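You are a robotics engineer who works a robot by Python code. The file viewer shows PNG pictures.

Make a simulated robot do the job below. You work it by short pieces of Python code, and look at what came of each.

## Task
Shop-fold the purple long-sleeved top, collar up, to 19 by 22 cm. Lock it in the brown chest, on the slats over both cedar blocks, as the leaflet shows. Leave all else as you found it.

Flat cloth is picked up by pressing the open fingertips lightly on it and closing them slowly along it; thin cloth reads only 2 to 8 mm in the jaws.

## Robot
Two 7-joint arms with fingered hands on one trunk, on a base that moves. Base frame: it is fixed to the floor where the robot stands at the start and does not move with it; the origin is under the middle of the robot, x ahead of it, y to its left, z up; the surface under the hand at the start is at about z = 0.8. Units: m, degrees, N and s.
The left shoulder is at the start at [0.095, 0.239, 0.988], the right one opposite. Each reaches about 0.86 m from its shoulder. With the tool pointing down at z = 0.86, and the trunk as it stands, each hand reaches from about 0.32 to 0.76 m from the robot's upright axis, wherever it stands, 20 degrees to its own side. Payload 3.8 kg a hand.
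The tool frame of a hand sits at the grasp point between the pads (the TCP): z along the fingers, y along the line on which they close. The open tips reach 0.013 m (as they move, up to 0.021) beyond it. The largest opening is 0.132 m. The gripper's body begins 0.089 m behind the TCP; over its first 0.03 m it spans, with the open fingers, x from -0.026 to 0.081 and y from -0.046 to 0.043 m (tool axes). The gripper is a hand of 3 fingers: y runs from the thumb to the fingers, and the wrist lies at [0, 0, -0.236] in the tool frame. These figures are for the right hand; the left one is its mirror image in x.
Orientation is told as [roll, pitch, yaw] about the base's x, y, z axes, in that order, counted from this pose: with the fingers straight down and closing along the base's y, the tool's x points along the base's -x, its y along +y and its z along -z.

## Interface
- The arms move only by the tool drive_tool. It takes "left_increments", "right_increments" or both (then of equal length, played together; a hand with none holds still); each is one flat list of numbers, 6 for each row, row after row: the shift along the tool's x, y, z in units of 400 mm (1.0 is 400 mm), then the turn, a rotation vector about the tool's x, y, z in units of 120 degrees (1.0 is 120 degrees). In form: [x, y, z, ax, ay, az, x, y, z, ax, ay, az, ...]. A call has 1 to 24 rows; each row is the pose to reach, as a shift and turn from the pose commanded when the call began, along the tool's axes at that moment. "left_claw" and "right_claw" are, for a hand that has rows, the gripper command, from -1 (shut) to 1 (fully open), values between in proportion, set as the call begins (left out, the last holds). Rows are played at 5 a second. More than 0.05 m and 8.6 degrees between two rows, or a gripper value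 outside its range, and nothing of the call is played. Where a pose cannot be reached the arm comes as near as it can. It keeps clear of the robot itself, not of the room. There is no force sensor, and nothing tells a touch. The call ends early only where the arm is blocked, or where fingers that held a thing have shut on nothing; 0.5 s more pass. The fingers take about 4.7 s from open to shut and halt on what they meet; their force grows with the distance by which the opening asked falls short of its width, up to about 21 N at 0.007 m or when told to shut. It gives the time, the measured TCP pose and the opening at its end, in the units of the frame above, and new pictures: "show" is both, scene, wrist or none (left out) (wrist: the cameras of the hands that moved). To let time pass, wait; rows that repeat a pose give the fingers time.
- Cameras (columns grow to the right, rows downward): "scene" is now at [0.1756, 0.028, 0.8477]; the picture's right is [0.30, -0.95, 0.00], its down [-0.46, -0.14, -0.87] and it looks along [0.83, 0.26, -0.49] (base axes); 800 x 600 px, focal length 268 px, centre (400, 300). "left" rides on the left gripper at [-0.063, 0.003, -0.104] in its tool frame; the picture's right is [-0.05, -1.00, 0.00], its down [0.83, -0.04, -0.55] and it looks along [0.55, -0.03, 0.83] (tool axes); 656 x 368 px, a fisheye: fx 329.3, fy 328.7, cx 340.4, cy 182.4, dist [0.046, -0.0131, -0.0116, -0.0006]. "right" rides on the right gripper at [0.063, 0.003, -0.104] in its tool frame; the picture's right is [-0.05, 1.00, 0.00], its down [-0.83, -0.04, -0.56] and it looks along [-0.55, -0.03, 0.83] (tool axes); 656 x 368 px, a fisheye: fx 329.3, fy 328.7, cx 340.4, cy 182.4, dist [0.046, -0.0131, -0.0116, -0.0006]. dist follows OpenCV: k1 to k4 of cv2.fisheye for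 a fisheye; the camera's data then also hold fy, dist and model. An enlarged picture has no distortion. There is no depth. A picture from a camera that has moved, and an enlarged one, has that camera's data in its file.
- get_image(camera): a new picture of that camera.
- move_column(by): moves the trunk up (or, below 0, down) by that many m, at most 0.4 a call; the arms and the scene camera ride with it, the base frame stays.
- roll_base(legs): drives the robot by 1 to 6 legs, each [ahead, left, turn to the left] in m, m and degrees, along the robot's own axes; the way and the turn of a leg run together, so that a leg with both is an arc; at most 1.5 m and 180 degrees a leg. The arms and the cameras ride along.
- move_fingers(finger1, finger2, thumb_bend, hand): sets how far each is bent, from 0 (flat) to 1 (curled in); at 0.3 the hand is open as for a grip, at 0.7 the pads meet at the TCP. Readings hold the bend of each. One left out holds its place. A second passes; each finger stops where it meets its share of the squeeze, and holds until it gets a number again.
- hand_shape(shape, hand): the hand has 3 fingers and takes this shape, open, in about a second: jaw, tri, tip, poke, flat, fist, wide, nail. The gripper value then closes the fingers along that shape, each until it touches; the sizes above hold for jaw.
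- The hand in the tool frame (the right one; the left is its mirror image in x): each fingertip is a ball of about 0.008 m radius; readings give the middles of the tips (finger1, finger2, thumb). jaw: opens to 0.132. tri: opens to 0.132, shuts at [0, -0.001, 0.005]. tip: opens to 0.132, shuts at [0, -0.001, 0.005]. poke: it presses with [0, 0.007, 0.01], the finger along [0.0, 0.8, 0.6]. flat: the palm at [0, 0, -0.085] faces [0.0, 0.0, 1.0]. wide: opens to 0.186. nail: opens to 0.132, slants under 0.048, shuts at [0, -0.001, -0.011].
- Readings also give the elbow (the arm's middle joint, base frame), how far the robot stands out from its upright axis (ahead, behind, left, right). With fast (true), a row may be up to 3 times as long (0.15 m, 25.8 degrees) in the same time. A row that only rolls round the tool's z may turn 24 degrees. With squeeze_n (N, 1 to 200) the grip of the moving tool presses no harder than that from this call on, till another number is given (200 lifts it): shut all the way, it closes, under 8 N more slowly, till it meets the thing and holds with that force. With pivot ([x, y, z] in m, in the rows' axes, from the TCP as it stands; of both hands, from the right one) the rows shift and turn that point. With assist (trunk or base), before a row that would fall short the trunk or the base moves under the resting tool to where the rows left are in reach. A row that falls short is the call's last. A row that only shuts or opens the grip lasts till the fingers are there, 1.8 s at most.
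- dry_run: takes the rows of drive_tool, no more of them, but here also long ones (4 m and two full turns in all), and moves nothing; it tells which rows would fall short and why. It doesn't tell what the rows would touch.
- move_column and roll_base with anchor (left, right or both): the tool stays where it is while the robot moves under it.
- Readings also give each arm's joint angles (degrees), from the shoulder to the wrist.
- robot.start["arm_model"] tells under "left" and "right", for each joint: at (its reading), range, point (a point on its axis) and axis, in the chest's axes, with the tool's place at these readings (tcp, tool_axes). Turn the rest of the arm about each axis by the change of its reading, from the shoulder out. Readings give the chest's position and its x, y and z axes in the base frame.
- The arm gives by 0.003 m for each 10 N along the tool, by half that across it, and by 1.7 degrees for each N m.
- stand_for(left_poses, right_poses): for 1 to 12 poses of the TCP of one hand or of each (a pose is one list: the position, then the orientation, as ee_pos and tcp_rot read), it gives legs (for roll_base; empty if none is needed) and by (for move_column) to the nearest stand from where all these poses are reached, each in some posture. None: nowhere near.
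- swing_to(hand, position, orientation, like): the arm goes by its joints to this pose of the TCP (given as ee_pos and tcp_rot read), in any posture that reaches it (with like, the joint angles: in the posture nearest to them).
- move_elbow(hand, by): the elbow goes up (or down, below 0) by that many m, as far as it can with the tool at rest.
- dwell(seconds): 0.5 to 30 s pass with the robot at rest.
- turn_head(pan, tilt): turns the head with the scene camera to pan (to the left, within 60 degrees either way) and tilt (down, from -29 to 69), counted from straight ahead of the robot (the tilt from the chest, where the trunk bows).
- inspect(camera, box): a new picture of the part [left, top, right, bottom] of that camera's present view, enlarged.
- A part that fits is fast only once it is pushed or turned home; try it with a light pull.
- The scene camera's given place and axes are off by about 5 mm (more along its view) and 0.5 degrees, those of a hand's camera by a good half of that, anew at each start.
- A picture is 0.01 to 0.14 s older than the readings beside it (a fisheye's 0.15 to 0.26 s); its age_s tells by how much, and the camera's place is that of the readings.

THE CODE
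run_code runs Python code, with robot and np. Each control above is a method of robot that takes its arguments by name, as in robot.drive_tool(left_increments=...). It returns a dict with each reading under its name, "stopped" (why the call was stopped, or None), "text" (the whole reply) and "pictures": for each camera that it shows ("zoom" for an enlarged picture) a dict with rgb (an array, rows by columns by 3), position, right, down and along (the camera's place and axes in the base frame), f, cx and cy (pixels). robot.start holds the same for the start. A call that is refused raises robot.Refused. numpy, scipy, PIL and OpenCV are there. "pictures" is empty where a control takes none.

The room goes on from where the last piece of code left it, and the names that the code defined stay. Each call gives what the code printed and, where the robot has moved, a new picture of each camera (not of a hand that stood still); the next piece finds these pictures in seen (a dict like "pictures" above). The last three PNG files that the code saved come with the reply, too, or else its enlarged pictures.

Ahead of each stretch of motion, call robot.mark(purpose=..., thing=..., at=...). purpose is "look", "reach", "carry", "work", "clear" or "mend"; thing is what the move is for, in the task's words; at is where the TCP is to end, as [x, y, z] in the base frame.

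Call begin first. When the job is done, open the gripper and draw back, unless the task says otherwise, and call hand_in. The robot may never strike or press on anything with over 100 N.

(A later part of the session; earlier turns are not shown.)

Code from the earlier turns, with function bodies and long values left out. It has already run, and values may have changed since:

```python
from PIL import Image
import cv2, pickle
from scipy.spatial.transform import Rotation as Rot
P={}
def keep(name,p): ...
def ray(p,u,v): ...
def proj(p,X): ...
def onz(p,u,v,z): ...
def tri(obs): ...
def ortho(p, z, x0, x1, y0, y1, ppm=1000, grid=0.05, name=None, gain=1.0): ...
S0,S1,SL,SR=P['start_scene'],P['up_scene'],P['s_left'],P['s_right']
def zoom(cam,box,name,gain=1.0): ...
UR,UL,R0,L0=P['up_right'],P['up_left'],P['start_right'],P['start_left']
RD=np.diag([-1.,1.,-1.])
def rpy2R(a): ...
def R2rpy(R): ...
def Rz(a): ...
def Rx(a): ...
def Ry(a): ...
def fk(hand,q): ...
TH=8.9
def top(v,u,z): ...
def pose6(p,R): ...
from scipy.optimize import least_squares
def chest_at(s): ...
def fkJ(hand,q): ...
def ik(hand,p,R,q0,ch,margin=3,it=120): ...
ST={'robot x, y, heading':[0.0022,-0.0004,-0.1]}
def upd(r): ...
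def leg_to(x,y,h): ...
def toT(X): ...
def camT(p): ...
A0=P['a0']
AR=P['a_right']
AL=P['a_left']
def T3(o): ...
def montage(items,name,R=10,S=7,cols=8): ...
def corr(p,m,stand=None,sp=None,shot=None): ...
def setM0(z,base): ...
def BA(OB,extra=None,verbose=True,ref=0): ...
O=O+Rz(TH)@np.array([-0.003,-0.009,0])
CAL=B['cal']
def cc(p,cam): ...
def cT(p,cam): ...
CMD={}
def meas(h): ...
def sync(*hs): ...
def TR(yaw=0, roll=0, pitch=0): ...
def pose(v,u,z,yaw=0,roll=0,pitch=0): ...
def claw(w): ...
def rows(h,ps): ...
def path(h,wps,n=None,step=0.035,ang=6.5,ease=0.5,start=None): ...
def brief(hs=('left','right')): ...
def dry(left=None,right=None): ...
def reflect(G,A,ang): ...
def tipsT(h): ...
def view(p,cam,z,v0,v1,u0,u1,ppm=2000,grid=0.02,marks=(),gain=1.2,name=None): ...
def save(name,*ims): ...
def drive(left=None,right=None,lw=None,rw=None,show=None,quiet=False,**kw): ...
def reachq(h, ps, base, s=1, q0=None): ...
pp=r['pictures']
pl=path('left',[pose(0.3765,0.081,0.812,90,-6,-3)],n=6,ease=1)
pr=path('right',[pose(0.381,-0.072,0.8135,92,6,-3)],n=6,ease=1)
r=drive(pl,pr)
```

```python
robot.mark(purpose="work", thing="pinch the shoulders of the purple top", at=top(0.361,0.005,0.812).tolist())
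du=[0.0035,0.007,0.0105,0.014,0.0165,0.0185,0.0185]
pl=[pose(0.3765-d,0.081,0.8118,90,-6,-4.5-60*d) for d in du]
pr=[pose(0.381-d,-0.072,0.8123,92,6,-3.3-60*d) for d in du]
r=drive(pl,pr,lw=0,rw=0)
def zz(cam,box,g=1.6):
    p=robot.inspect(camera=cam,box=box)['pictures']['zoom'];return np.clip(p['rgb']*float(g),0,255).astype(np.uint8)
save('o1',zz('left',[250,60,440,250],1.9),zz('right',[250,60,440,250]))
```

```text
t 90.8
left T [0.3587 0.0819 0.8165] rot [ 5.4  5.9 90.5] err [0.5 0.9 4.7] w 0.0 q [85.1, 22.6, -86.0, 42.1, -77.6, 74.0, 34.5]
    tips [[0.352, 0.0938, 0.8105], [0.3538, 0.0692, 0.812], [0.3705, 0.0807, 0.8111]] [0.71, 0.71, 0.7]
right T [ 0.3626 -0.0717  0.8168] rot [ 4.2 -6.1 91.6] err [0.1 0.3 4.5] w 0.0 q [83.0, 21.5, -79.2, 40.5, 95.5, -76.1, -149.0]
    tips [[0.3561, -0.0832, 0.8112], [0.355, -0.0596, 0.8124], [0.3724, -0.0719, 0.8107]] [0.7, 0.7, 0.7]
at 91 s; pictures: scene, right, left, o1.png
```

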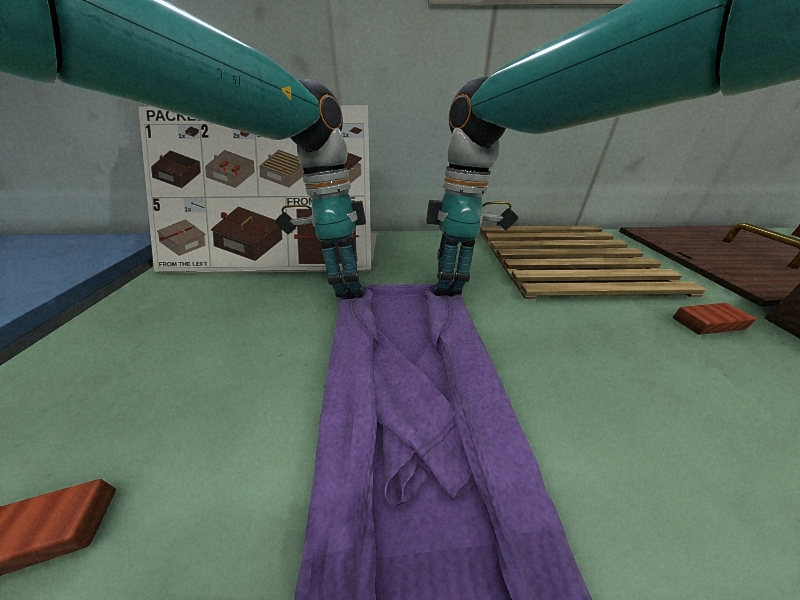

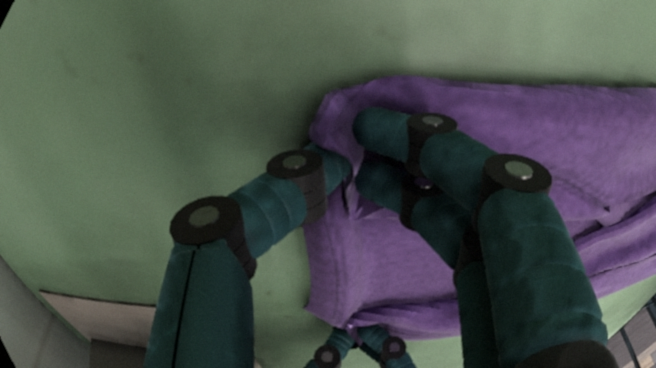

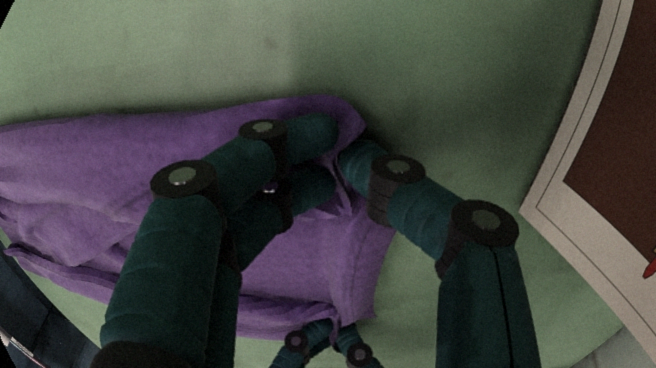

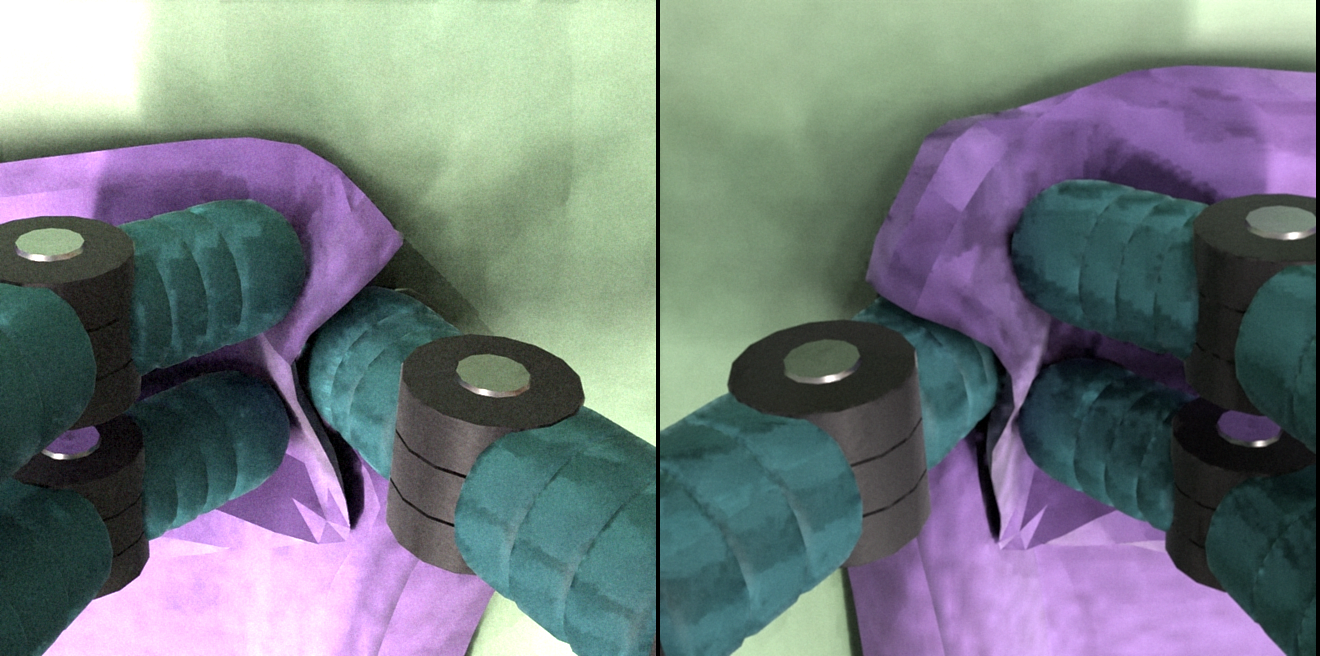

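```python
def halfpath(pe,re):
    K=[(0.340,0.846,-3,6),(0.285,0.898,0,7),(0.215,0.928,0.3*pe,8),(0.14,0.902,0.7*pe,re-1),(0.073,0.842,pe,re)]
    L=[];R_=[]
    for v,z,pt,rl in K:
        f=(0.36-v)/0.287;uc=0.005-0.0167*f;sk=0.002+0.002*f
        L.append(pose(v-sk,uc+0.077,z,90+3*f,-rl,pt));R_.append(pose(v+sk,uc-0.077,z,92+1*f,rl,pt))
    return path('left',L,n=24,ease=0.9),path('right',R_,n=24,ease=0.9)
for pe,re in((15,12),(8,12),(0,10),(-5,12)):
    pl,pr=halfpath(pe,re);print(pe,re)
    dry(pl[1::2]+[pose(0.035,0.063,0.84,93,-re,0)],pr[1::2]+[pose(0.043,-0.091,0.84,93,re,0)])
```

```text
15 12
every row is in reach
8 12
every row is in reach
0 10
every row is in reach
-5 12
every row is in reach
at 94 s; pictures: scene
```

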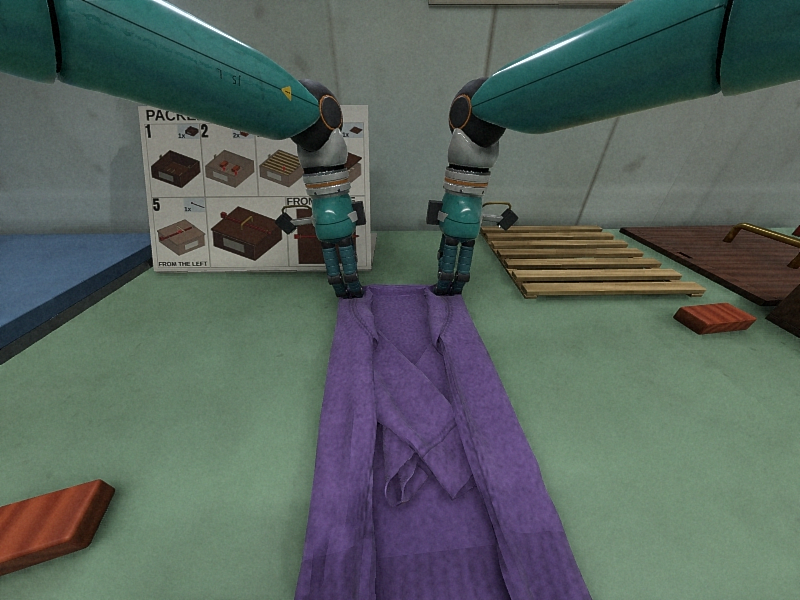

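```python
robot.mark(purpose="work", thing="fold the purple top in half, collar up", at=top(0.073,-0.012,0.842).tolist())
upd(robot.turn_head(pan=0,tilt=52))
pl,pr=halfpath(10,13)
a={'left_increments':rows('left',pl),'right_increments':rows('right',pr)}
t=robot.dry_run(**a)['text'];print(t.split('\n')[0])
if t.startswith('every row'):
    r=drive(pl,pr,show='both');pp=r['pictures']
    view(pp['scene'],'scene',0.812,-0.04,0.28,-0.18,0.16,ppm=2000,gain=1.6,name='o1')
```

```text
every row is in reach
t 101.1
left T [0.0694 0.0661 0.8419] rot [-9.7 13.4 90.5] err [ 0.3  0.9 -0.1] w 0.0 q [81.8, 48.4, -96.0, 138.1, -129.5, 66.2, 117.6]
    tips [[0.0656, 0.0759, 0.8341], [0.0651, 0.0529, 0.8394], [0.0781, 0.0655, 0.8388]] [0.72, 0.71, 0.7]
right T [ 0.078  -0.0893  0.8428] rot [-11.1 -12.3  95.3] err [ 1.1 -0.4  0.8] w 0.0 q [70.4, 57.4, -85.6, 139.6, 52.0, -68.7, -81.9]
    tips [[0.0731, -0.1006, 0.8354], [0.072, -0.0763, 0.8393], [0.0854, -0.0879, 0.8402]] [0.71, 0.71, 0.7]
at 101 s; pictures: scene, right, left, o1.png
```

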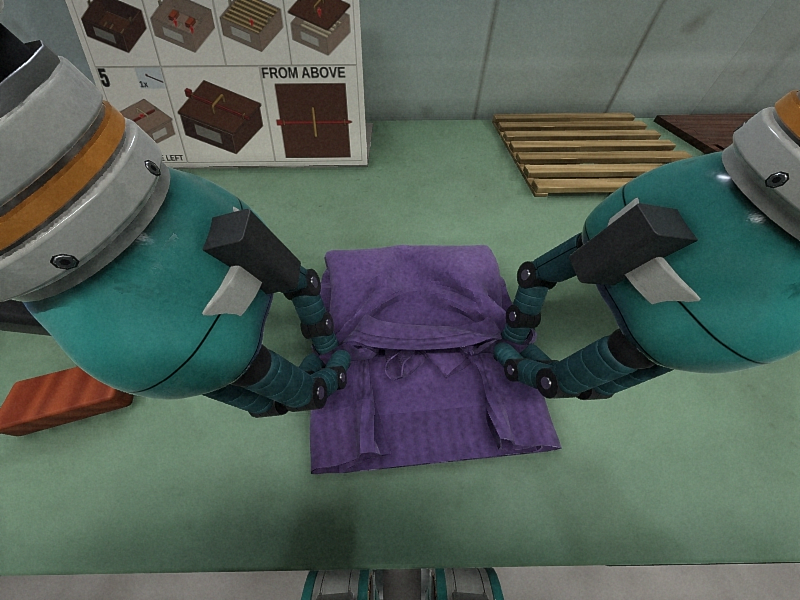

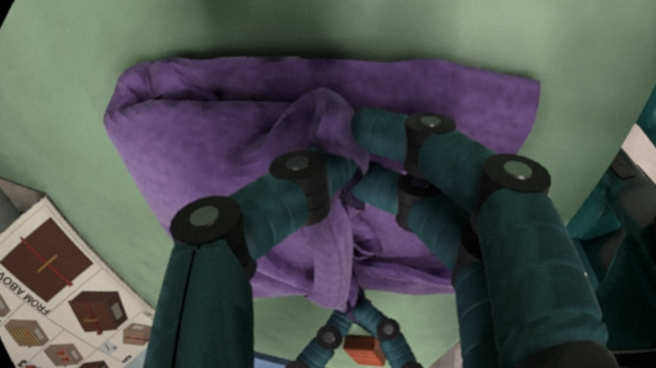

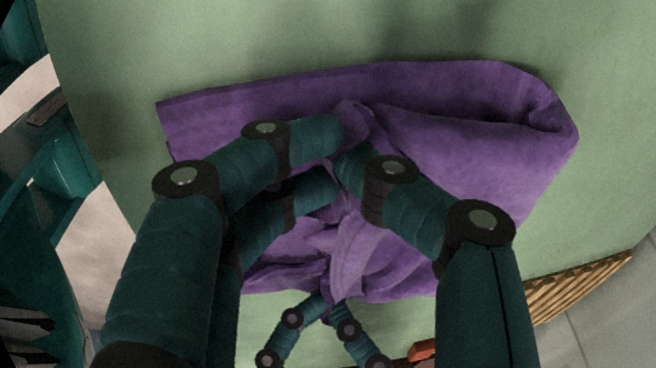

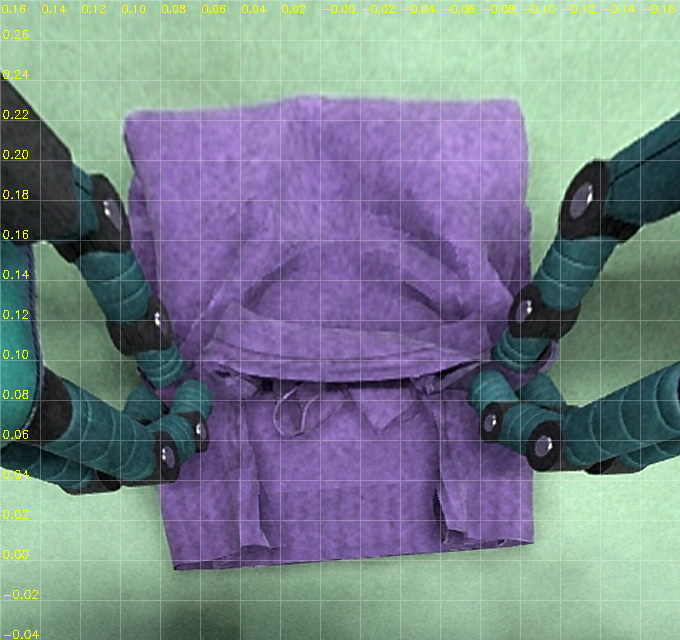

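```python
Sg=cc(pp['scene'],'scene');Rg=cc(pp['right'],'right');Lg=cc(pp['left'],'left')
print(T3([(Sg,488,246),(Rg,105,118)]),T3([(Sg,326,252),(Lg,578,138)]))
save('o1',view(pp['left'],'left',0.812,-0.03,0.27,0.0,0.14,ppm=2000,gain=1.6),view(pp['right'],'right',0.812,-0.03,0.27,-0.15,0.0,ppm=2000,gain=1.6))
zoom('scene',[290,230,590,480],'o2',1.6);
```

```text
(array([ 0.2061, -0.0902,  0.8298]), array([0.001, 0.001])) (array([0.1807, 0.0832, 0.8461]), array([0.0016, 0.0016]))
at 104 s; pictures: o1.png, o2.png
```

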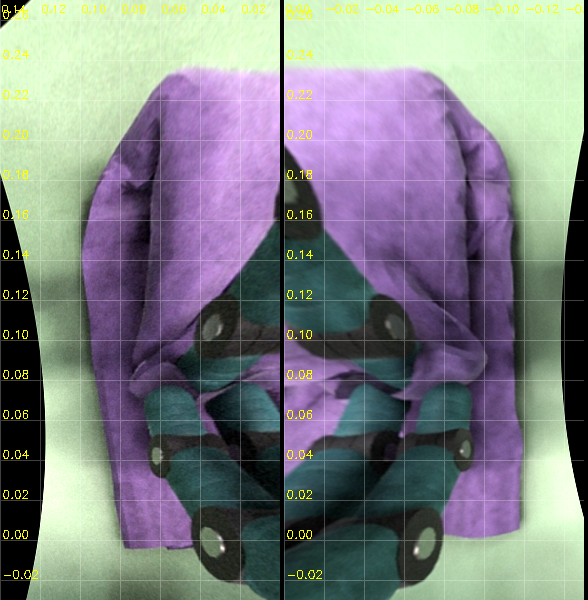

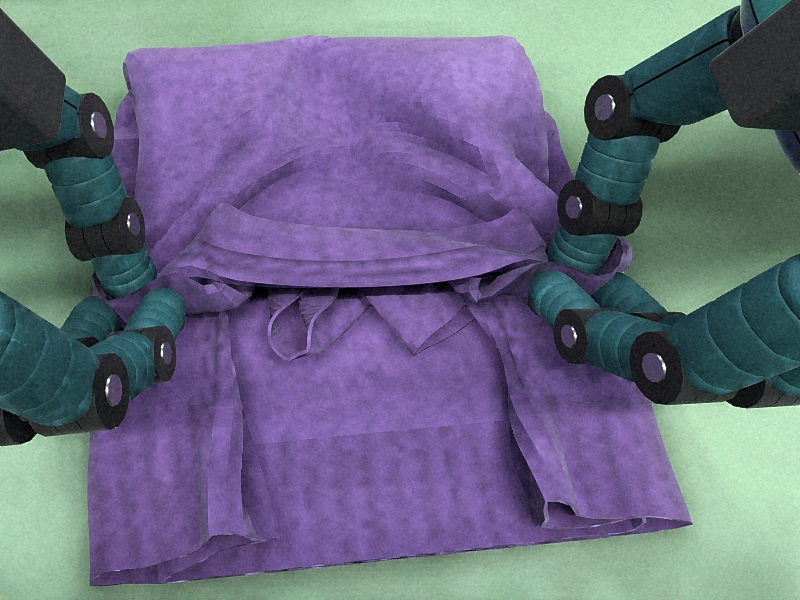

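```python
K=[(0.072,0.843,9,0),(0.070,0.844,8,0.002),(0.067,0.843,6,0.006),(0.061,0.842,4,0.010),(0.053,0.841,2,0.013),(0.043,0.840,0,0.014),(0.032,0.840,-2,0.014),(0.021,0.841,-4,0.014),(0.012,0.845,-6,0.012),(0.008,0.856,-7,0.008)]
pl=[pose(v-0.004,0.065-c,z,93,-13,pt) for v,z,pt,c in K]
pr=[pose(v+0.004,-0.0887+c,z,93,13,pt) for v,z,pt,c in K]
pl+=path('left',[pose(0.04,0.085,0.895,92,-11,-5),pose(0.17,0.16,0.91,88,-8,0)],n=11,start=pl[-1])
pr+=path('right',[pose(0.045,-0.105,0.895,92,11,-5),pose(0.17,-0.17,0.91,88,8,0)],n=11,start=pr[-1])
a={'left_increments':rows('left',pl),'right_increments':rows('right',pr)}
t=robot.dry_run(**a)['text'];print(t.split('\n')[:3])
if t.startswith('every row'):
    robot.mark(purpose="clear", thing="the shoulders of the purple top", at=top(0.17,-0.17,0.91).tolist())
    r=drive(pl,pr,lw=0.032,rw=0.032,show='both');pp=r['pictures']
    view(pp['scene'],'scene',0.812,-0.04,0.28,-0.18,0.16,ppm=2000,gain=1.6,name='o1')
    zoom('scene',[290,230,590,480],'o2',1.6)
```

```text
['every row is in reach', 'left fingertips at the last pose, as now bent (base frame): [[0.291, 0.609, 0.905], [0.294, 0.586, 0.907], [0.305, 0.599, 0.907]]', 'right fingertips at the last pose, as now bent (base frame): [[0.343, 0.26, 0.905], [0.341, 0.284, 0.907], [0.355, 0.273, 0.907]]']
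t 112.6
left T [0.1703 0.1603 0.9107] rot [-0.2  8.  88.1] err [0.3 0.4 0.7] w 0.0332 q [90.0, 65.6, -89.6, 120.2, -88.3, 64.4, 70.7]
    tips [[0.1469, 0.1725, 0.9038], [0.1455, 0.1492, 0.9067], [0.195, 0.1588, 0.9069]] [0.6, 0.6, 0.6]
right T [ 0.1706 -0.1703  0.9112] rot [ 0.2 -8.1 87.9] err [ 0.6 -0.2  1.2] w 0.0313 q [80.1, 68.4, -78.2, 119.8, 90.0, -70.7, -110.6]
    tips [[0.1454, -0.1811, 0.9043], [0.1469, -0.156, 0.9067], [0.1952, -0.1712, 0.9061]] [0.6, 0.6, 0.61]
at 113 s; pictures: scene, right, left, o1.png, o2.png
```

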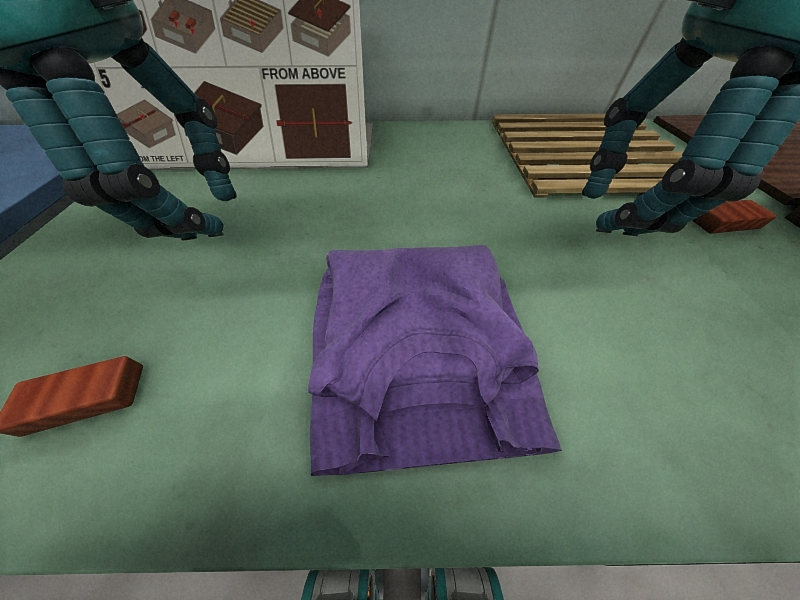

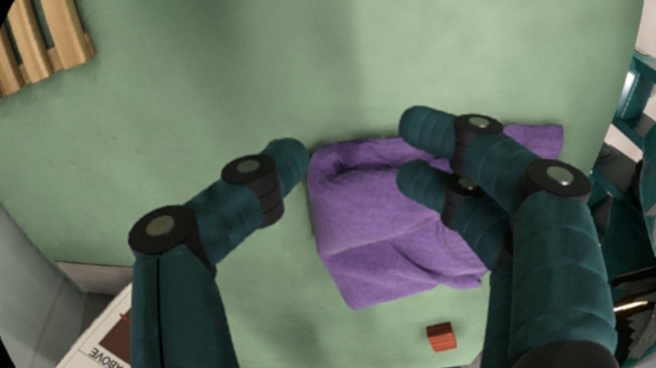

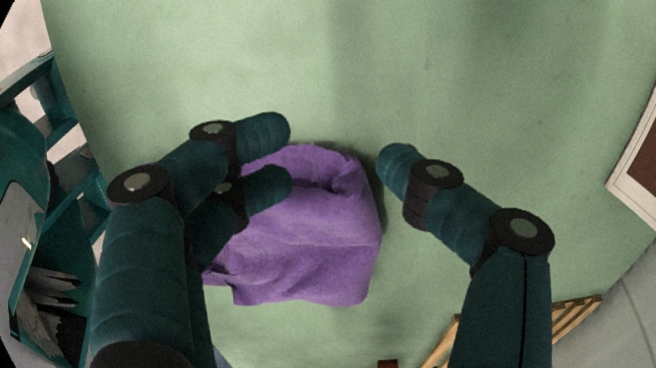

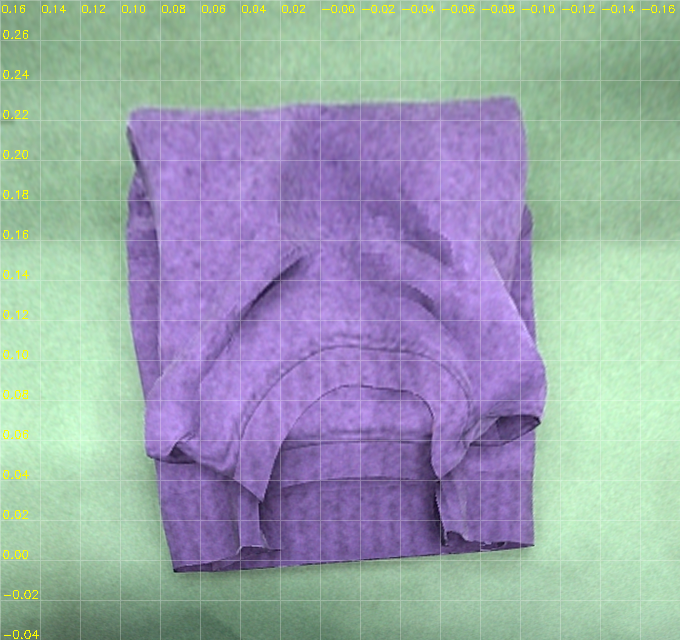

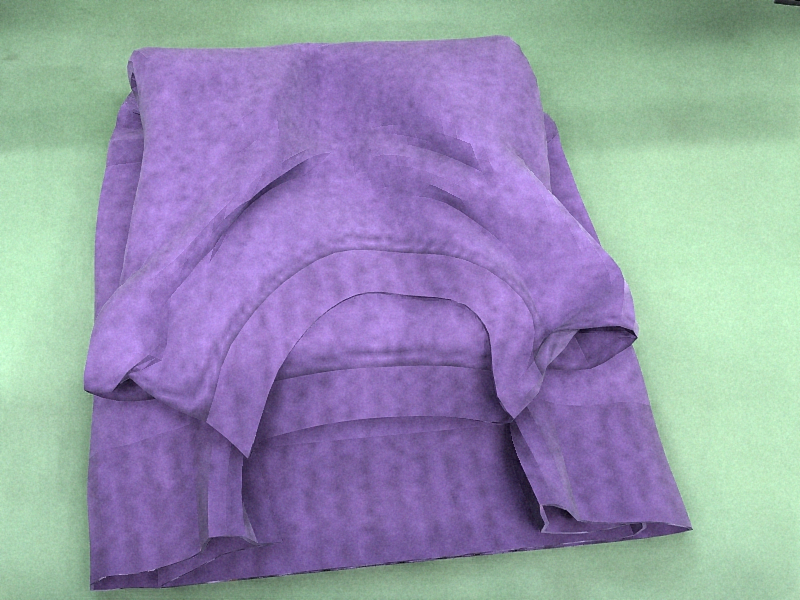

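```python
P['e_s']=pp['scene'];P['e_l']=pp['left'];P['e_r']=pp['right']
save('o1',view(pp['left'],'left',0.815,-0.03,0.27,-0.15,0.15,ppm=2000,gain=1.4),view(pp['right'],'right',0.815,-0.03,0.27,-0.15,0.15,ppm=2000,gain=1.4))
save('o2',zz('left',[200,110,410,320],1.5),zz('right',[290,110,500,320],1.5))
```

```text
at 113 s; pictures: o1.png, o2.png
```

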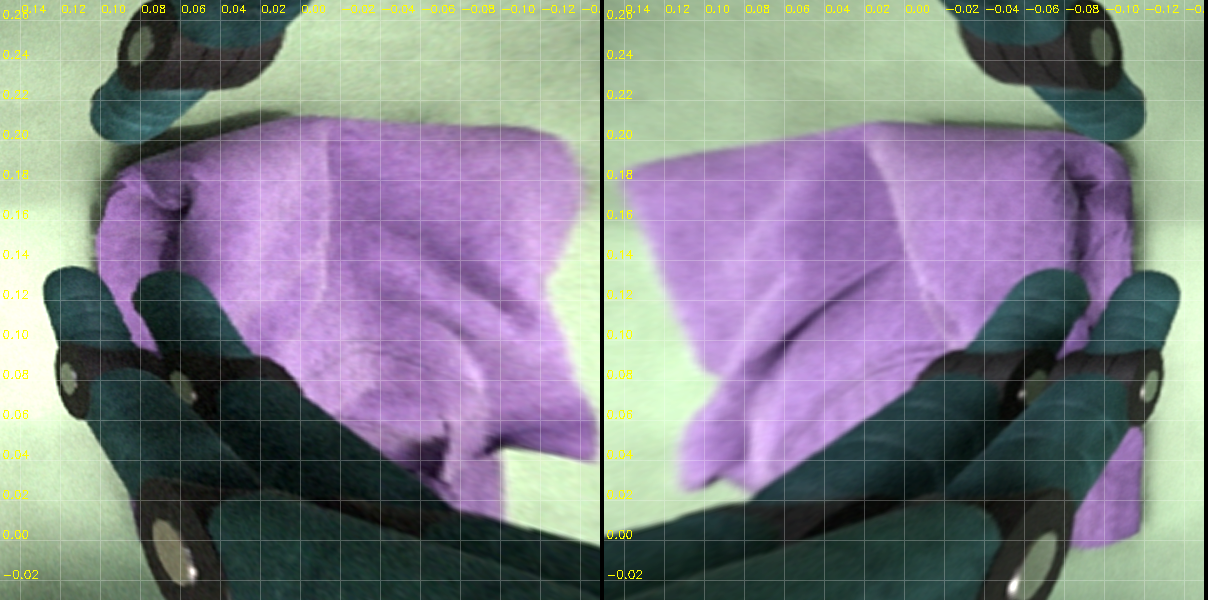

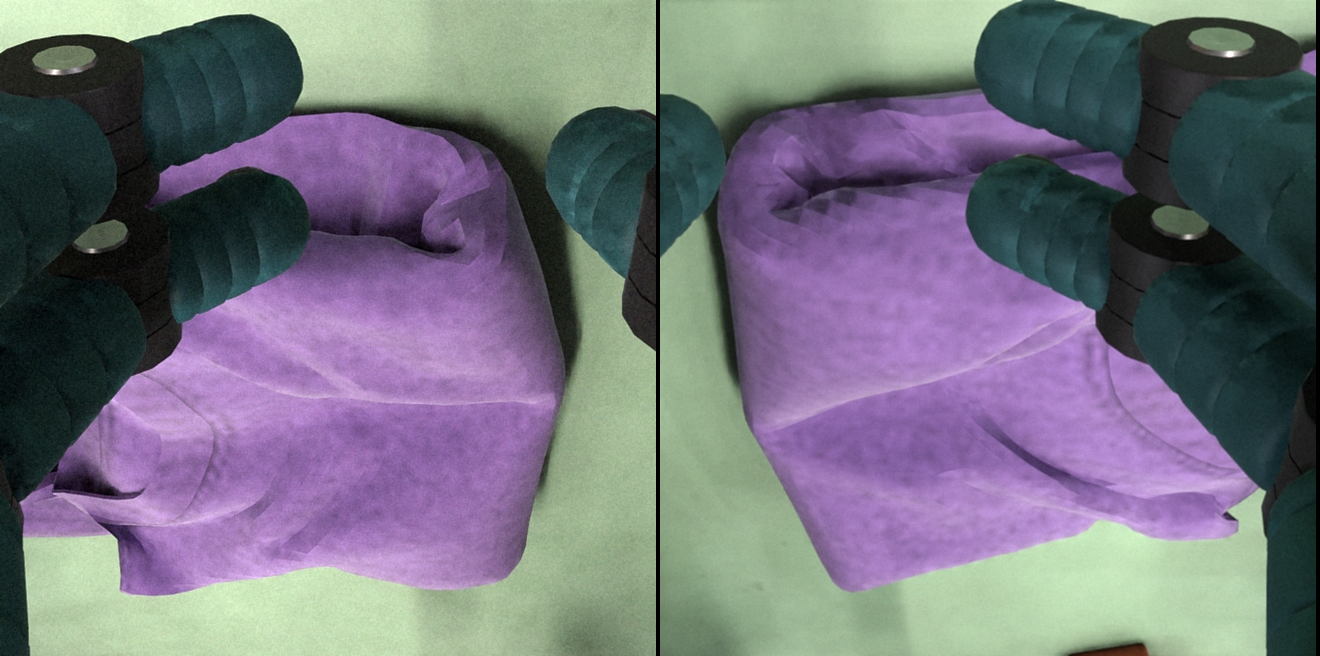

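```python
def boxpts(c,dim,yaw,z0,rr=0.002):
    s=np.array([[a,b,k] for a in(-1,1) for b in(-1,1) for k in(-1,1)],float)
    pts=[]
    for ax in range(3):
        h=np.array(dim)/2-rr*0.6;h[ax]=dim[ax]/2;pts.append(s*h)
    pts=np.vstack(pts)@Rz(yaw).T+[c[0],c[1],z0+dim[2]/2]
    return pts
def Tw(X): return np.asarray(X)@Rz(TH).T+O
def redhull(p,uv,up=4,dbg=None):
    x0,y0=np.maximum(np.floor(uv.min(0)-12).astype(int),0);x1,y1=np.ceil(uv.max(0)+12).astype(int)
    im=p['rgb'][y0:y1,x0:x1].astype(np.float32);im=cv2.GaussianBlur(im,(0,0),0.6)
    im=cv2.resize(im,None,fx=up,fy=up,interpolation=cv2.INTER_LINEAR)
    d=(im[...,0]-im[...,1])/(im.sum(-1)+20)
    bg=np.median(np.r_[d[0],d[-1],d[:,0],d[:,-1]]);cy,cx=((uv.mean(0)-[x0,y0])*up).astype(int)[::-1]
    fg=np.median(d[cy-8:cy+8,cx-8:cx+8])
    m=(d>bg+0.4*(fg-bg)).astype(np.uint8);n,lab=cv2.connectedComponents(m);m=(lab==lab[cy,cx]).astype(np.uint8)
    h=cv2.convexHull(cv2.findNonZero(m))[:,0,:]
    return (h+0.5)/up+[x0,y0]
DIRS=np.array([[np.cos(a),np.sin(a)] for a in np.arange(0,2*np.pi,np.pi/12)])
def fitbox(views,x0,z0=0.80,fixdim=None):
    H=[redhull(p,proj(p,Tw(boxpts(x0[:2],x0[3:6],x0[2],z0)))) for p in views]
    def f(x):
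        dim=fixdim if fixdim is not None else x[3:6]
        X=Tw(boxpts(x[:2],dim,x[2],z0));o=[]
        for p,h in zip(views,H):o.append((proj(p,X)@DIRS.T).max(0)-(h@DIRS.T).max(0))
        return np.concatenate(o)
    s=least_squares(f,x0,x_scale=[.001,.001,1,.001,.001,.001],loss='soft_l1')
    print(np.round(s.x,4),'rms',np.round(np.sqrt((s.fun.reshape(len(views),-1)**2).mean(1)),2));return s.x
bl=fitbox([cc(A0,'scene'),cc(SL,'scene'),cc(AL,'left'),cc(AR,'right'),cc(P['d_l'],'left')],[0.048,0.288,105,0.08,0.035,0.025])
br=fitbox([cc(A0,'scene'),cc(SL,'scene'),cc(S1,'scene'),cc(SR,'scene'),cc(R0,'right'),cc(UR,'right')],[0.278,-0.44,97,0.08,0.035,0.025])
```

```text
[5.190000e-02 2.786000e-01 1.081662e+02 7.660000e-02 3.560000e-02
 2.440000e-02] rms [1.07 1.02 0.72 1.56 1.74]
[ 2.84500e-01 -4.43800e-01  9.68812e+01  7.84000e-02  3.59000e-02
  2.14000e-02] rms [0.57 0.59 0.33 0.46 0.45 0.76]
at 113 s; pictures: none, as the robot has not moved
```

```python
np.set_printoptions(suppress=True)
pl=path('left',[pose(0.08,0.255,0.89,103,-2),pose(bl[0],bl[1],0.86,bl[2])],n=14,ease=0.8)
dry(left=pl+[pose(bl[0],bl[1],0.822,bl[2])])
for yw in(br[2],br[2]-180):
    pr=path('right',[pose(0.26,-0.38,0.91,88+(yw-88)*0.75),pose(br[0],br[1],0.865,yw)],n=20,ease=0.8)
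    print(yw,reachq('right',[pr[5],pr[10],pr[15],pr[-1]],(-0.206,0.0106,-0.6))[-1]);dry(right=pr+[pose(br[0],br[1],0.825,yw)])
```

```text
every row is in reach
96.88123398773018 (np.float64(5.5), [65, 74, -68, 77, 90, -76, -169])
every row is in reach
-83.11876601226982 (np.float64(0.0), [74, 74, -82, 76, 98, -71, 8])
every row is in reach
at 113 s; pictures: scene
```

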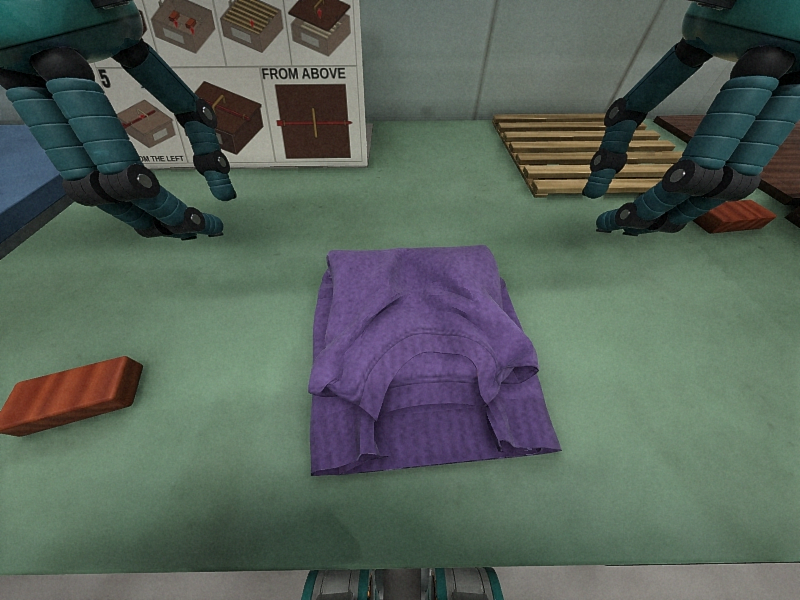

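```python
robot.mark(purpose="reach", thing="both cedar blocks", at=top(br[0],br[1],0.862).tolist())
pl=path('left',[pose(0.08,0.255,0.89,103,-2),pose(bl[0],bl[1],0.858,bl[2])],n=14,ease=0.8)
pr=path('right',[pose(0.26,-0.385,0.90,94,-1),pose(br[0],br[1],0.862,br[2],-3)],n=14,ease=0.8)
dry(pl+[pose(bl[0],bl[1],0.822,bl[2])],pr+[pose(br[0],br[1],0.825,br[2],-3)])
r=drive(pl,pr,lw=0.06,rw=0.06,show='both');pp=r['pictures']
save('o1',view(pp['left'],'left',0.824,-0.03,0.13,0.19,0.37,marks=tipsT('left'),gain=1.2),view(pp['right'],'right',0.824,0.2,0.36,-0.55,-0.37,marks=tipsT('right'),gain=1.2))
```

```text
every row is in reach
t 116.2
left T [0.0533 0.2787 0.8582] rot [ -0.2   0.3 108.2] err [1.4 0.3 0.2] w 0.0597 q [79.3, 85.6, -97.6, 142.6, -109.6, 64.0, 96.3]
    tips [[0.0131, 0.2777, 0.8529], [0.0208, 0.2553, 0.8534], [0.0905, 0.291, 0.854]] [0.52, 0.52, 0.52]
right T [ 0.2855 -0.4446  0.8626] rot [ 0.3  2.8 96.7] err [ 1.1 -0.6  0.6] w 0.0594 q [73.9, 73.6, -81.8, 76.4, 94.1, -71.6, -168.8]
    tips [[0.2491, -0.4611, 0.8582], [0.2456, -0.4382, 0.8561], [0.3241, -0.4397, 0.8589]] [0.52, 0.52, 0.52]
at 116 s; pictures: scene, right, left, o1.png
```

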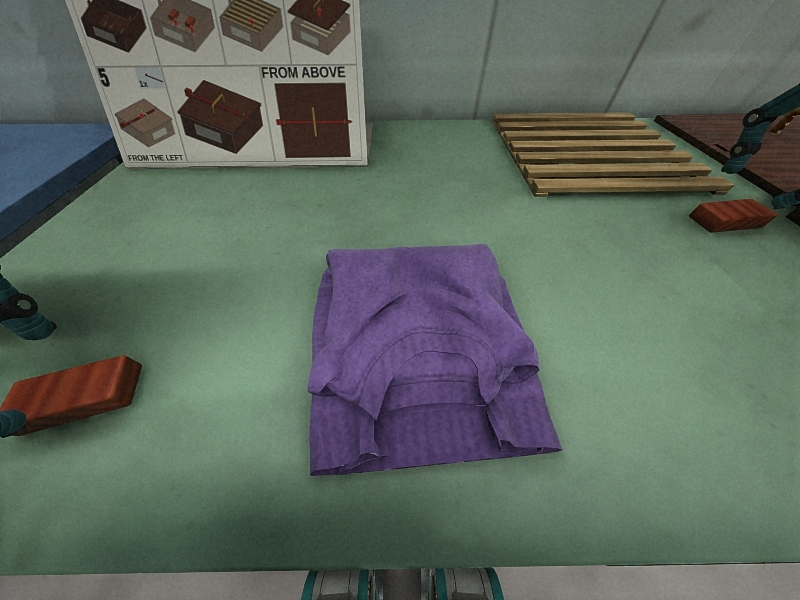

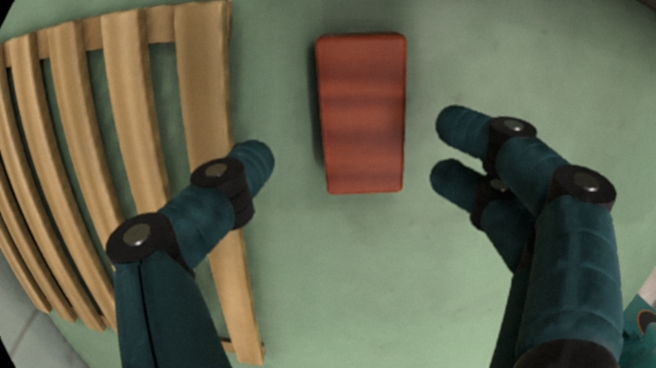

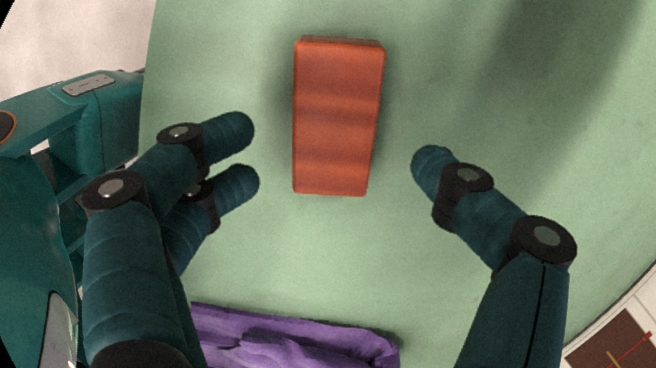

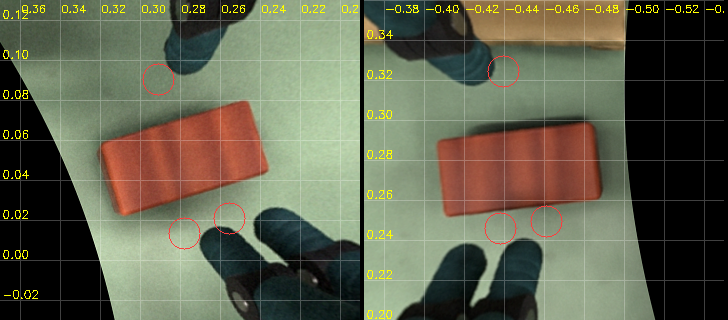

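```python
def drawtips(p,h,box=(200,80,500,220),S=3,cal=True):
    q=cc(p,h) if cal else p;pos,R=meas(h)
    im=cv2.resize(p['rgb'][box[1]:box[3],box[0]:box[2]],None,fx=S,fy=S,interpolation=cv2.INTER_CUBIC);im=np.clip(im*1.5,0,255).astype(np.uint8)
    for t in ST[h+'_fingertips']:
        X=pos+R@np.array(t);d=X-q['position'];d/=np.linalg.norm(d)
        a=np.cross(d,[0,0,1.]);a/=np.linalg.norm(a);b=np.cross(d,a)
        c=np.array([X+0.008*(np.cos(t_)*a+np.sin(t_)*b) for t_ in np.linspace(0,6.283,40)])
        uv=(proj(q,c)-box[:2])*S-0.5
        cv2.polylines(im,[np.round(uv).astype(np.int32)],True,(255,255,0),1)
    return im
P['f_l']=pp['left'];P['f_r']=pp['right']
Image.fromarray(np.vstack([drawtips(pp['left'],'left'),drawtips(pp['right'],'right')])).save('o1.png')
x=fitbox([cc(pp['left'],'left')],bl,fixdim=[0.077,0.035,0.024]);x=fitbox([cc(pp['right'],'right')],br,fixdim=[0.077,0.035,0.024])
x=fitbox([cc(pp['scene'],'scene')],br,fixdim=[0.077,0.035,0.024])
save('o2',zz('scene',[660,100,800,250]))
pz=cc(robot.inspect(camera='scene',box=[660,100,800,250])['pictures']['zoom']|{'M0':np.stack([pp['scene'][k] for k in('right','down','along')])},'scene')
print(proj(pz,Tw(tipsT('right'))))
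```

```text
[  0.0517   0.2768 108.068    0.0766   0.0356   0.0244] rms [2.92]
[ 0.2772 -0.4461 97.3569  0.0784  0.0359  0.0214] rms [1.58]
[ 0.2835 -0.4412 96.1454  0.0784  0.0359  0.0214] rms [1.06]
[[848.17190392 392.57084879]
 [770.43268547 407.30086122]
 [568.18531368 261.97204323]]
at 116 s; pictures: o1.png, o2.png
```

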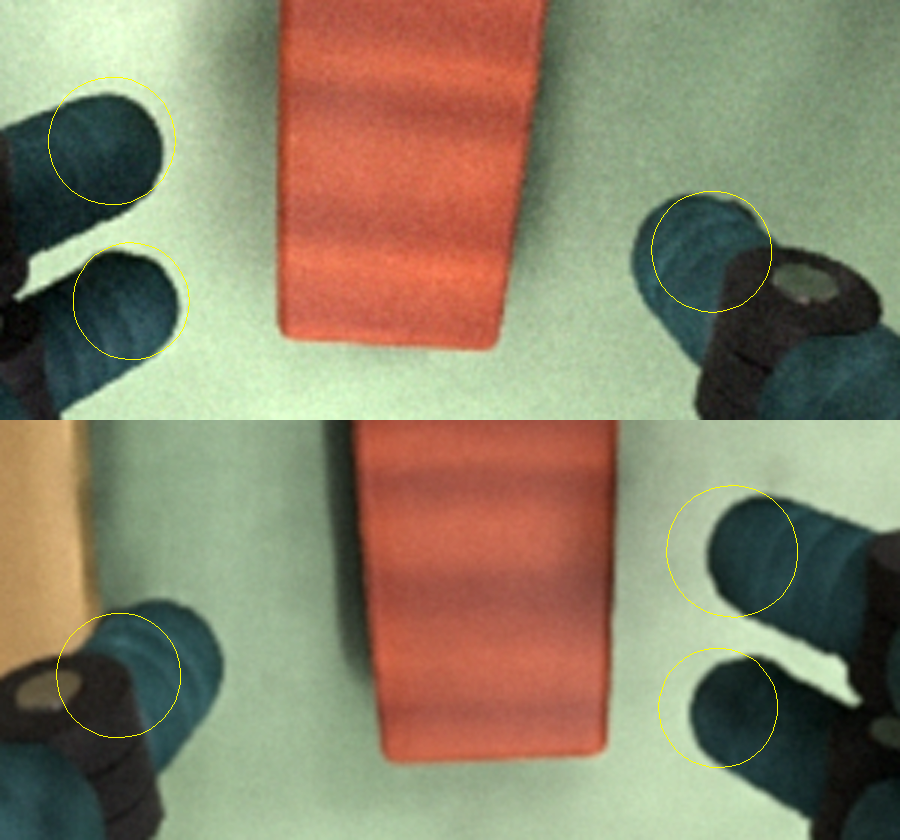

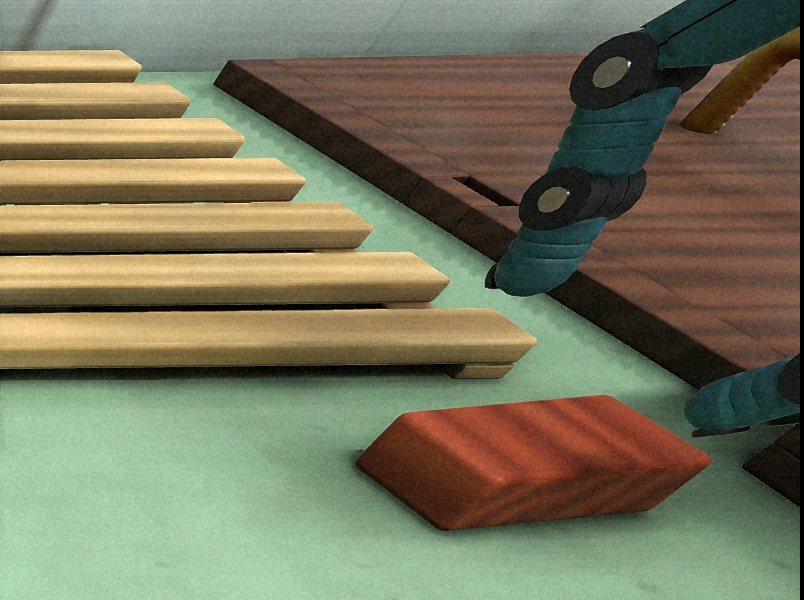

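```python
CAL['right']=CAL['right'].copy();CAL['left']=CAL['left'].copy()
CAL['right'][0]-=0.0049;CAL['left'][0]+=0.002
b1=fitbox([cc(pp['left'],'left')],bl,fixdim=[0.077,0.035,0.023]);b2=fitbox([cc(pp['right'],'right')],br,fixdim=[0.077,0.035,0.023])
robot.mark(purpose="reach", thing="both cedar blocks", at=top(b2[0],b2[1],0.825).tolist())
pl=path('left',[pose(b1[0]-0.001,b1[1],0.821,b1[2])],n=5,ease=1)
pr=path('right',[pose(b2[0]-0.001,b2[1]+0.001,0.825,b2[2],-3)],n=5,ease=1)
r=drive(pl,pr)
if not r.get('bad'):
    r=drive([CMD['left']],[CMD['right']],lw=0,rw=0,squeeze_n=12)
```

```text
[  0.054    0.2775 105.5126   0.0766   0.0356   0.0244] rms [3.08]
[ 0.28   -0.4462 99.2294  0.0784  0.0359  0.0214] rms [4.14]
t 117.6
left T [0.0543 0.2777 0.821 ] rot [ -0.2   0.  105.6] err [1.2 0.4 0. ] w 0.0597 q [76.0, 80.9, -101.2, 138.8, -116.0, 61.3, 96.4]
    tips [[0.0141, 0.2786, 0.8158], [0.0207, 0.2559, 0.8162], [0.0919, 0.2883, 0.8168]] [0.52, 0.52, 0.52]
right T [ 0.2793 -0.4453  0.8257] rot [ 0.4  2.8 99.4] err [ 0.3 -0.   0.7] w 0.0594 q [70.0, 71.7, -82.0, 75.3, 92.6, -67.7, -171.4]
    tips [[0.2437, -0.4635, 0.8214], [0.2391, -0.4408, 0.8192], [0.3176, -0.4387, 0.8219]] [0.52, 0.52, 0.52]
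t 119.3
left T [0.0542 0.2778 0.8211] rot [ -0.2   0.  105.6] err [1.1 0.5 0.1] w 0.0367 q [76.0, 80.9, -101.2, 138.9, -116.0, 61.4, 96.4]
    tips [[0.0253, 0.2825, 0.8163], [0.0322, 0.2592, 0.8163], [0.0792, 0.2855, 0.8169]] [0.59, 0.59, 0.59]
right T [ 0.2793 -0.4455  0.8259] rot [ 0.3  2.8 99.4] err [ 0.3 -0.2  0.9] w 0.0343 q [70.0, 71.8, -82.0, 75.3, 92.6, -67.7, -171.4]
    tips [[0.2545, -0.4622, 0.8212], [0.2524, -0.4381, 0.8197], [0.3046, -0.4414, 0.8223]] [0.59, 0.59, 0.6]
at 119 s; pictures: scene, right, left
```

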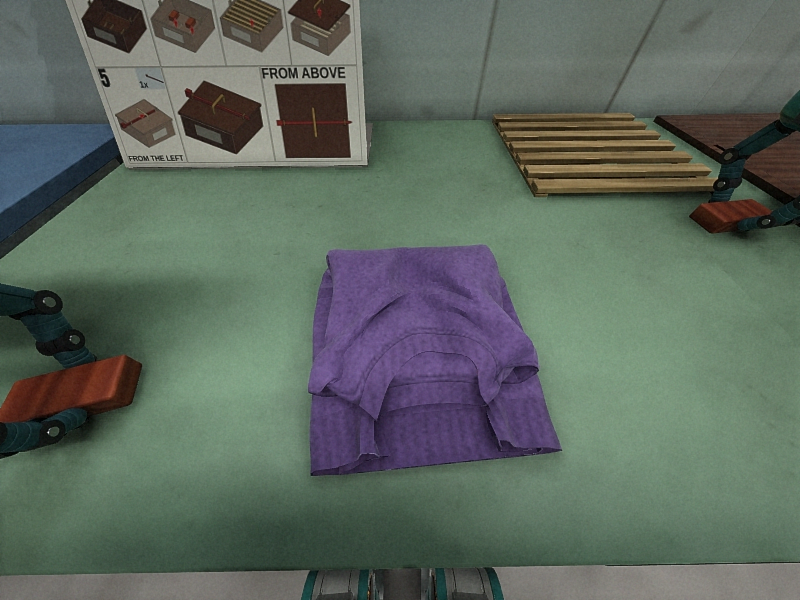

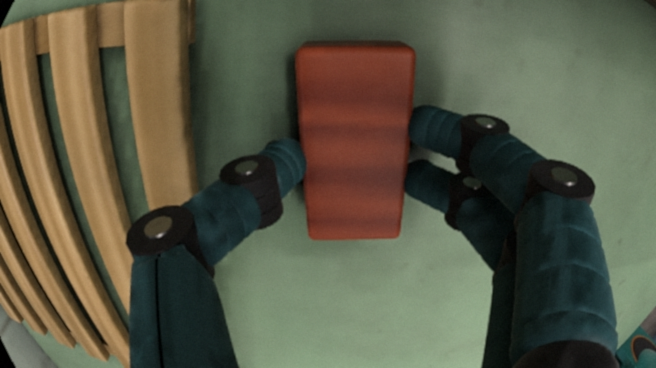

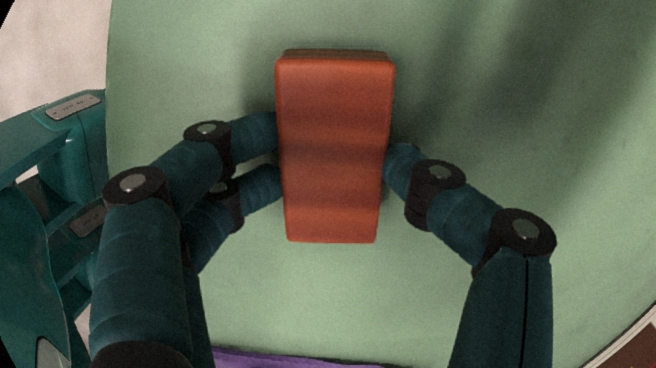

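```python
def fitbox2(p,x0,dim):
    # x0: v,u,yaw,z0
    h=redhull(p,proj(p,Tw(boxpts(x0[:2],dim,x0[2],x0[3]))))
    f=lambda x:(proj(p,Tw(boxpts(x[:2],[dim[0],x[4],dim[2]],x[2],x[3])))@DIRS.T).max(0)-(h@DIRS.T).max(0)
    s=least_squares(f,list(x0)+[dim[1]],x_scale=[.001,.001,1,.001,.001],loss='soft_l1');print(np.round(s.x,4),round(np.sqrt((s.fun**2).mean()),2));return s.x
HELD={}
for h,b in(('left',b1),('right',b2)):
    x=fitbox2(cc(seen[h],h),[b[0],b[1],b[2],0.80],[0.08,0.036,0.024])
    p,R=meas(h);c=top(x[0],x[1],x[3]+0.012);Rb=Rz(TH+x[2])
    HELD[h]=(R.T@(c-p),R.T@Rb);print(h,np.round(HELD[h][0],4),np.round(Rot.from_matrix(RD@HELD[h][1]).as_euler('xyz',degrees=True),1))
robot.mark(purpose="carry", thing="both cedar blocks", at=top(0.17,-0.2,1.0).tolist())
pl=path('left',[pose(0.058,0.275,0.86,103),pose(0.13,0.20,0.97,55),pose(0.17,0.14,1.0,0)],n=22,ease=0.8)
pr=path('right',[pose(0.277,-0.44,0.865,97,-3),pose(0.22,-0.32,0.975,55,-1),pose(0.17,-0.18,1.0,0)],n=22,ease=0.8)
dry(pl,pr)
```

```text
[  0.0551   0.2745 106.7445   0.7942   0.0409] 0.77
left [0.0035 0.0001 0.0149] [ 0.2 -0.   1.1]
[ 0.279  -0.4453 97.0242  0.7976  0.0404] 0.68
right [-0.0011  0.0002  0.0163] [-0.2 -2.8 -2.4]
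every row is in reach
at 119 s; pictures: scene
```

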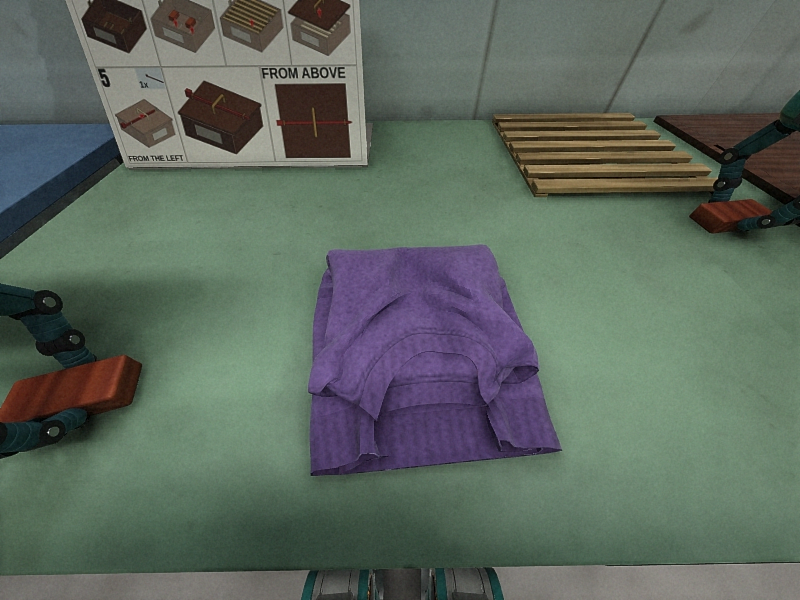

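```python
for h,b,z0 in(('left',b1,0.80),('right',b2,0.8035)):
    x=fitbox2(cc(seen[h] if h in seen else P['g_'+h],h),[b[0],b[1],b[2],0.80],[0.0755,0.038,0.024]) if h in seen else None
    if x is not None:
        p,R=meas(h);HELD[h]=(R.T@(top(x[0],x[1],x[3]+0.012)-p),R.T@Rz(TH+x[2]));print(np.round(HELD[h][0],4))
r=drive(pl,pr)
if not r.get('bad'):
    t_=top(-0.265,-0.695,0)
    robot.mark(purpose="carry", thing="both cedar blocks", at=top(0.11,-0.885,1.0).tolist())
    r=upd(robot.roll_base(legs=[leg_to(t_[0],t_[1],TH)]));sync();brief()
    print(r['stopped'],ST['robot x, y, heading'],toT([ST['robot x, y, heading'][0],ST['robot x, y, heading'][1],0]))
```

```text
[  0.0541   0.2779 106.7485   0.8003   0.0387] 0.67
[-0.0001  0.0001  0.0088]
[ 0.2797 -0.4482 97.0454  0.8037  0.0381] 0.7
[ 0.0022 -0.      0.0103]
t 124.1
left T [0.171  0.1406 1.0006] rot [ 0.2 -0.4 -0.1] err [0.9 0.7 0.6] w 0.0367 q [100.7, 61.0, -83.2, 118.5, -79.2, 80.5, -12.2]
    tips [[0.1834, 0.1672, 0.9961], [0.1591, 0.1668, 0.9959], [0.1717, 0.1145, 0.9962]] [0.59, 0.59, 0.59]
right T [ 0.1708 -0.1804  1.0008] rot [ 0.1 -0.3  0.2] err [ 0.9 -0.3  0.8] w 0.0343 q [93.3, 69.3, -76.8, 120.1, 99.3, -84.0, -20.5]
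    tips [[0.1585, -0.1533, 0.9954], [0.1828, -0.1551, 0.9951], [0.171, -0.206, 0.9973]] [0.59, 0.59, 0.6]
left T [ 0.1091 -0.5611  1.0005] rot [ 0.2 -0.4  0.5] err [0. 0. 0.] w 0.0362 q [100.7, 61.0, -83.2, 118.5, -79.2, 80.4, -12.1]
    tips [[0.1212, -0.5344, 0.996], [0.0969, -0.5362, 0.995], [0.11, -0.5872, 0.9961]] [0.59, 0.6, 0.59]
right T [ 0.1121 -0.882   1.0005] rot [ 0.1 -0.3  0.8] err [0. 0. 0.] w 0.0354 q [93.3, 69.3, -76.7, 120.1, 99.3, -84.0, -20.6]
    tips [[0.0999, -0.856, 0.9958], [0.1236, -0.8566, 0.9957], [0.1128, -0.909, 0.9966]] [0.59, 0.6, 0.59]
None [-0.0034, -0.3142, 8.8] [-0.26754534 -0.69481789  0.        ]
at 131 s; pictures: scene, right, left
```

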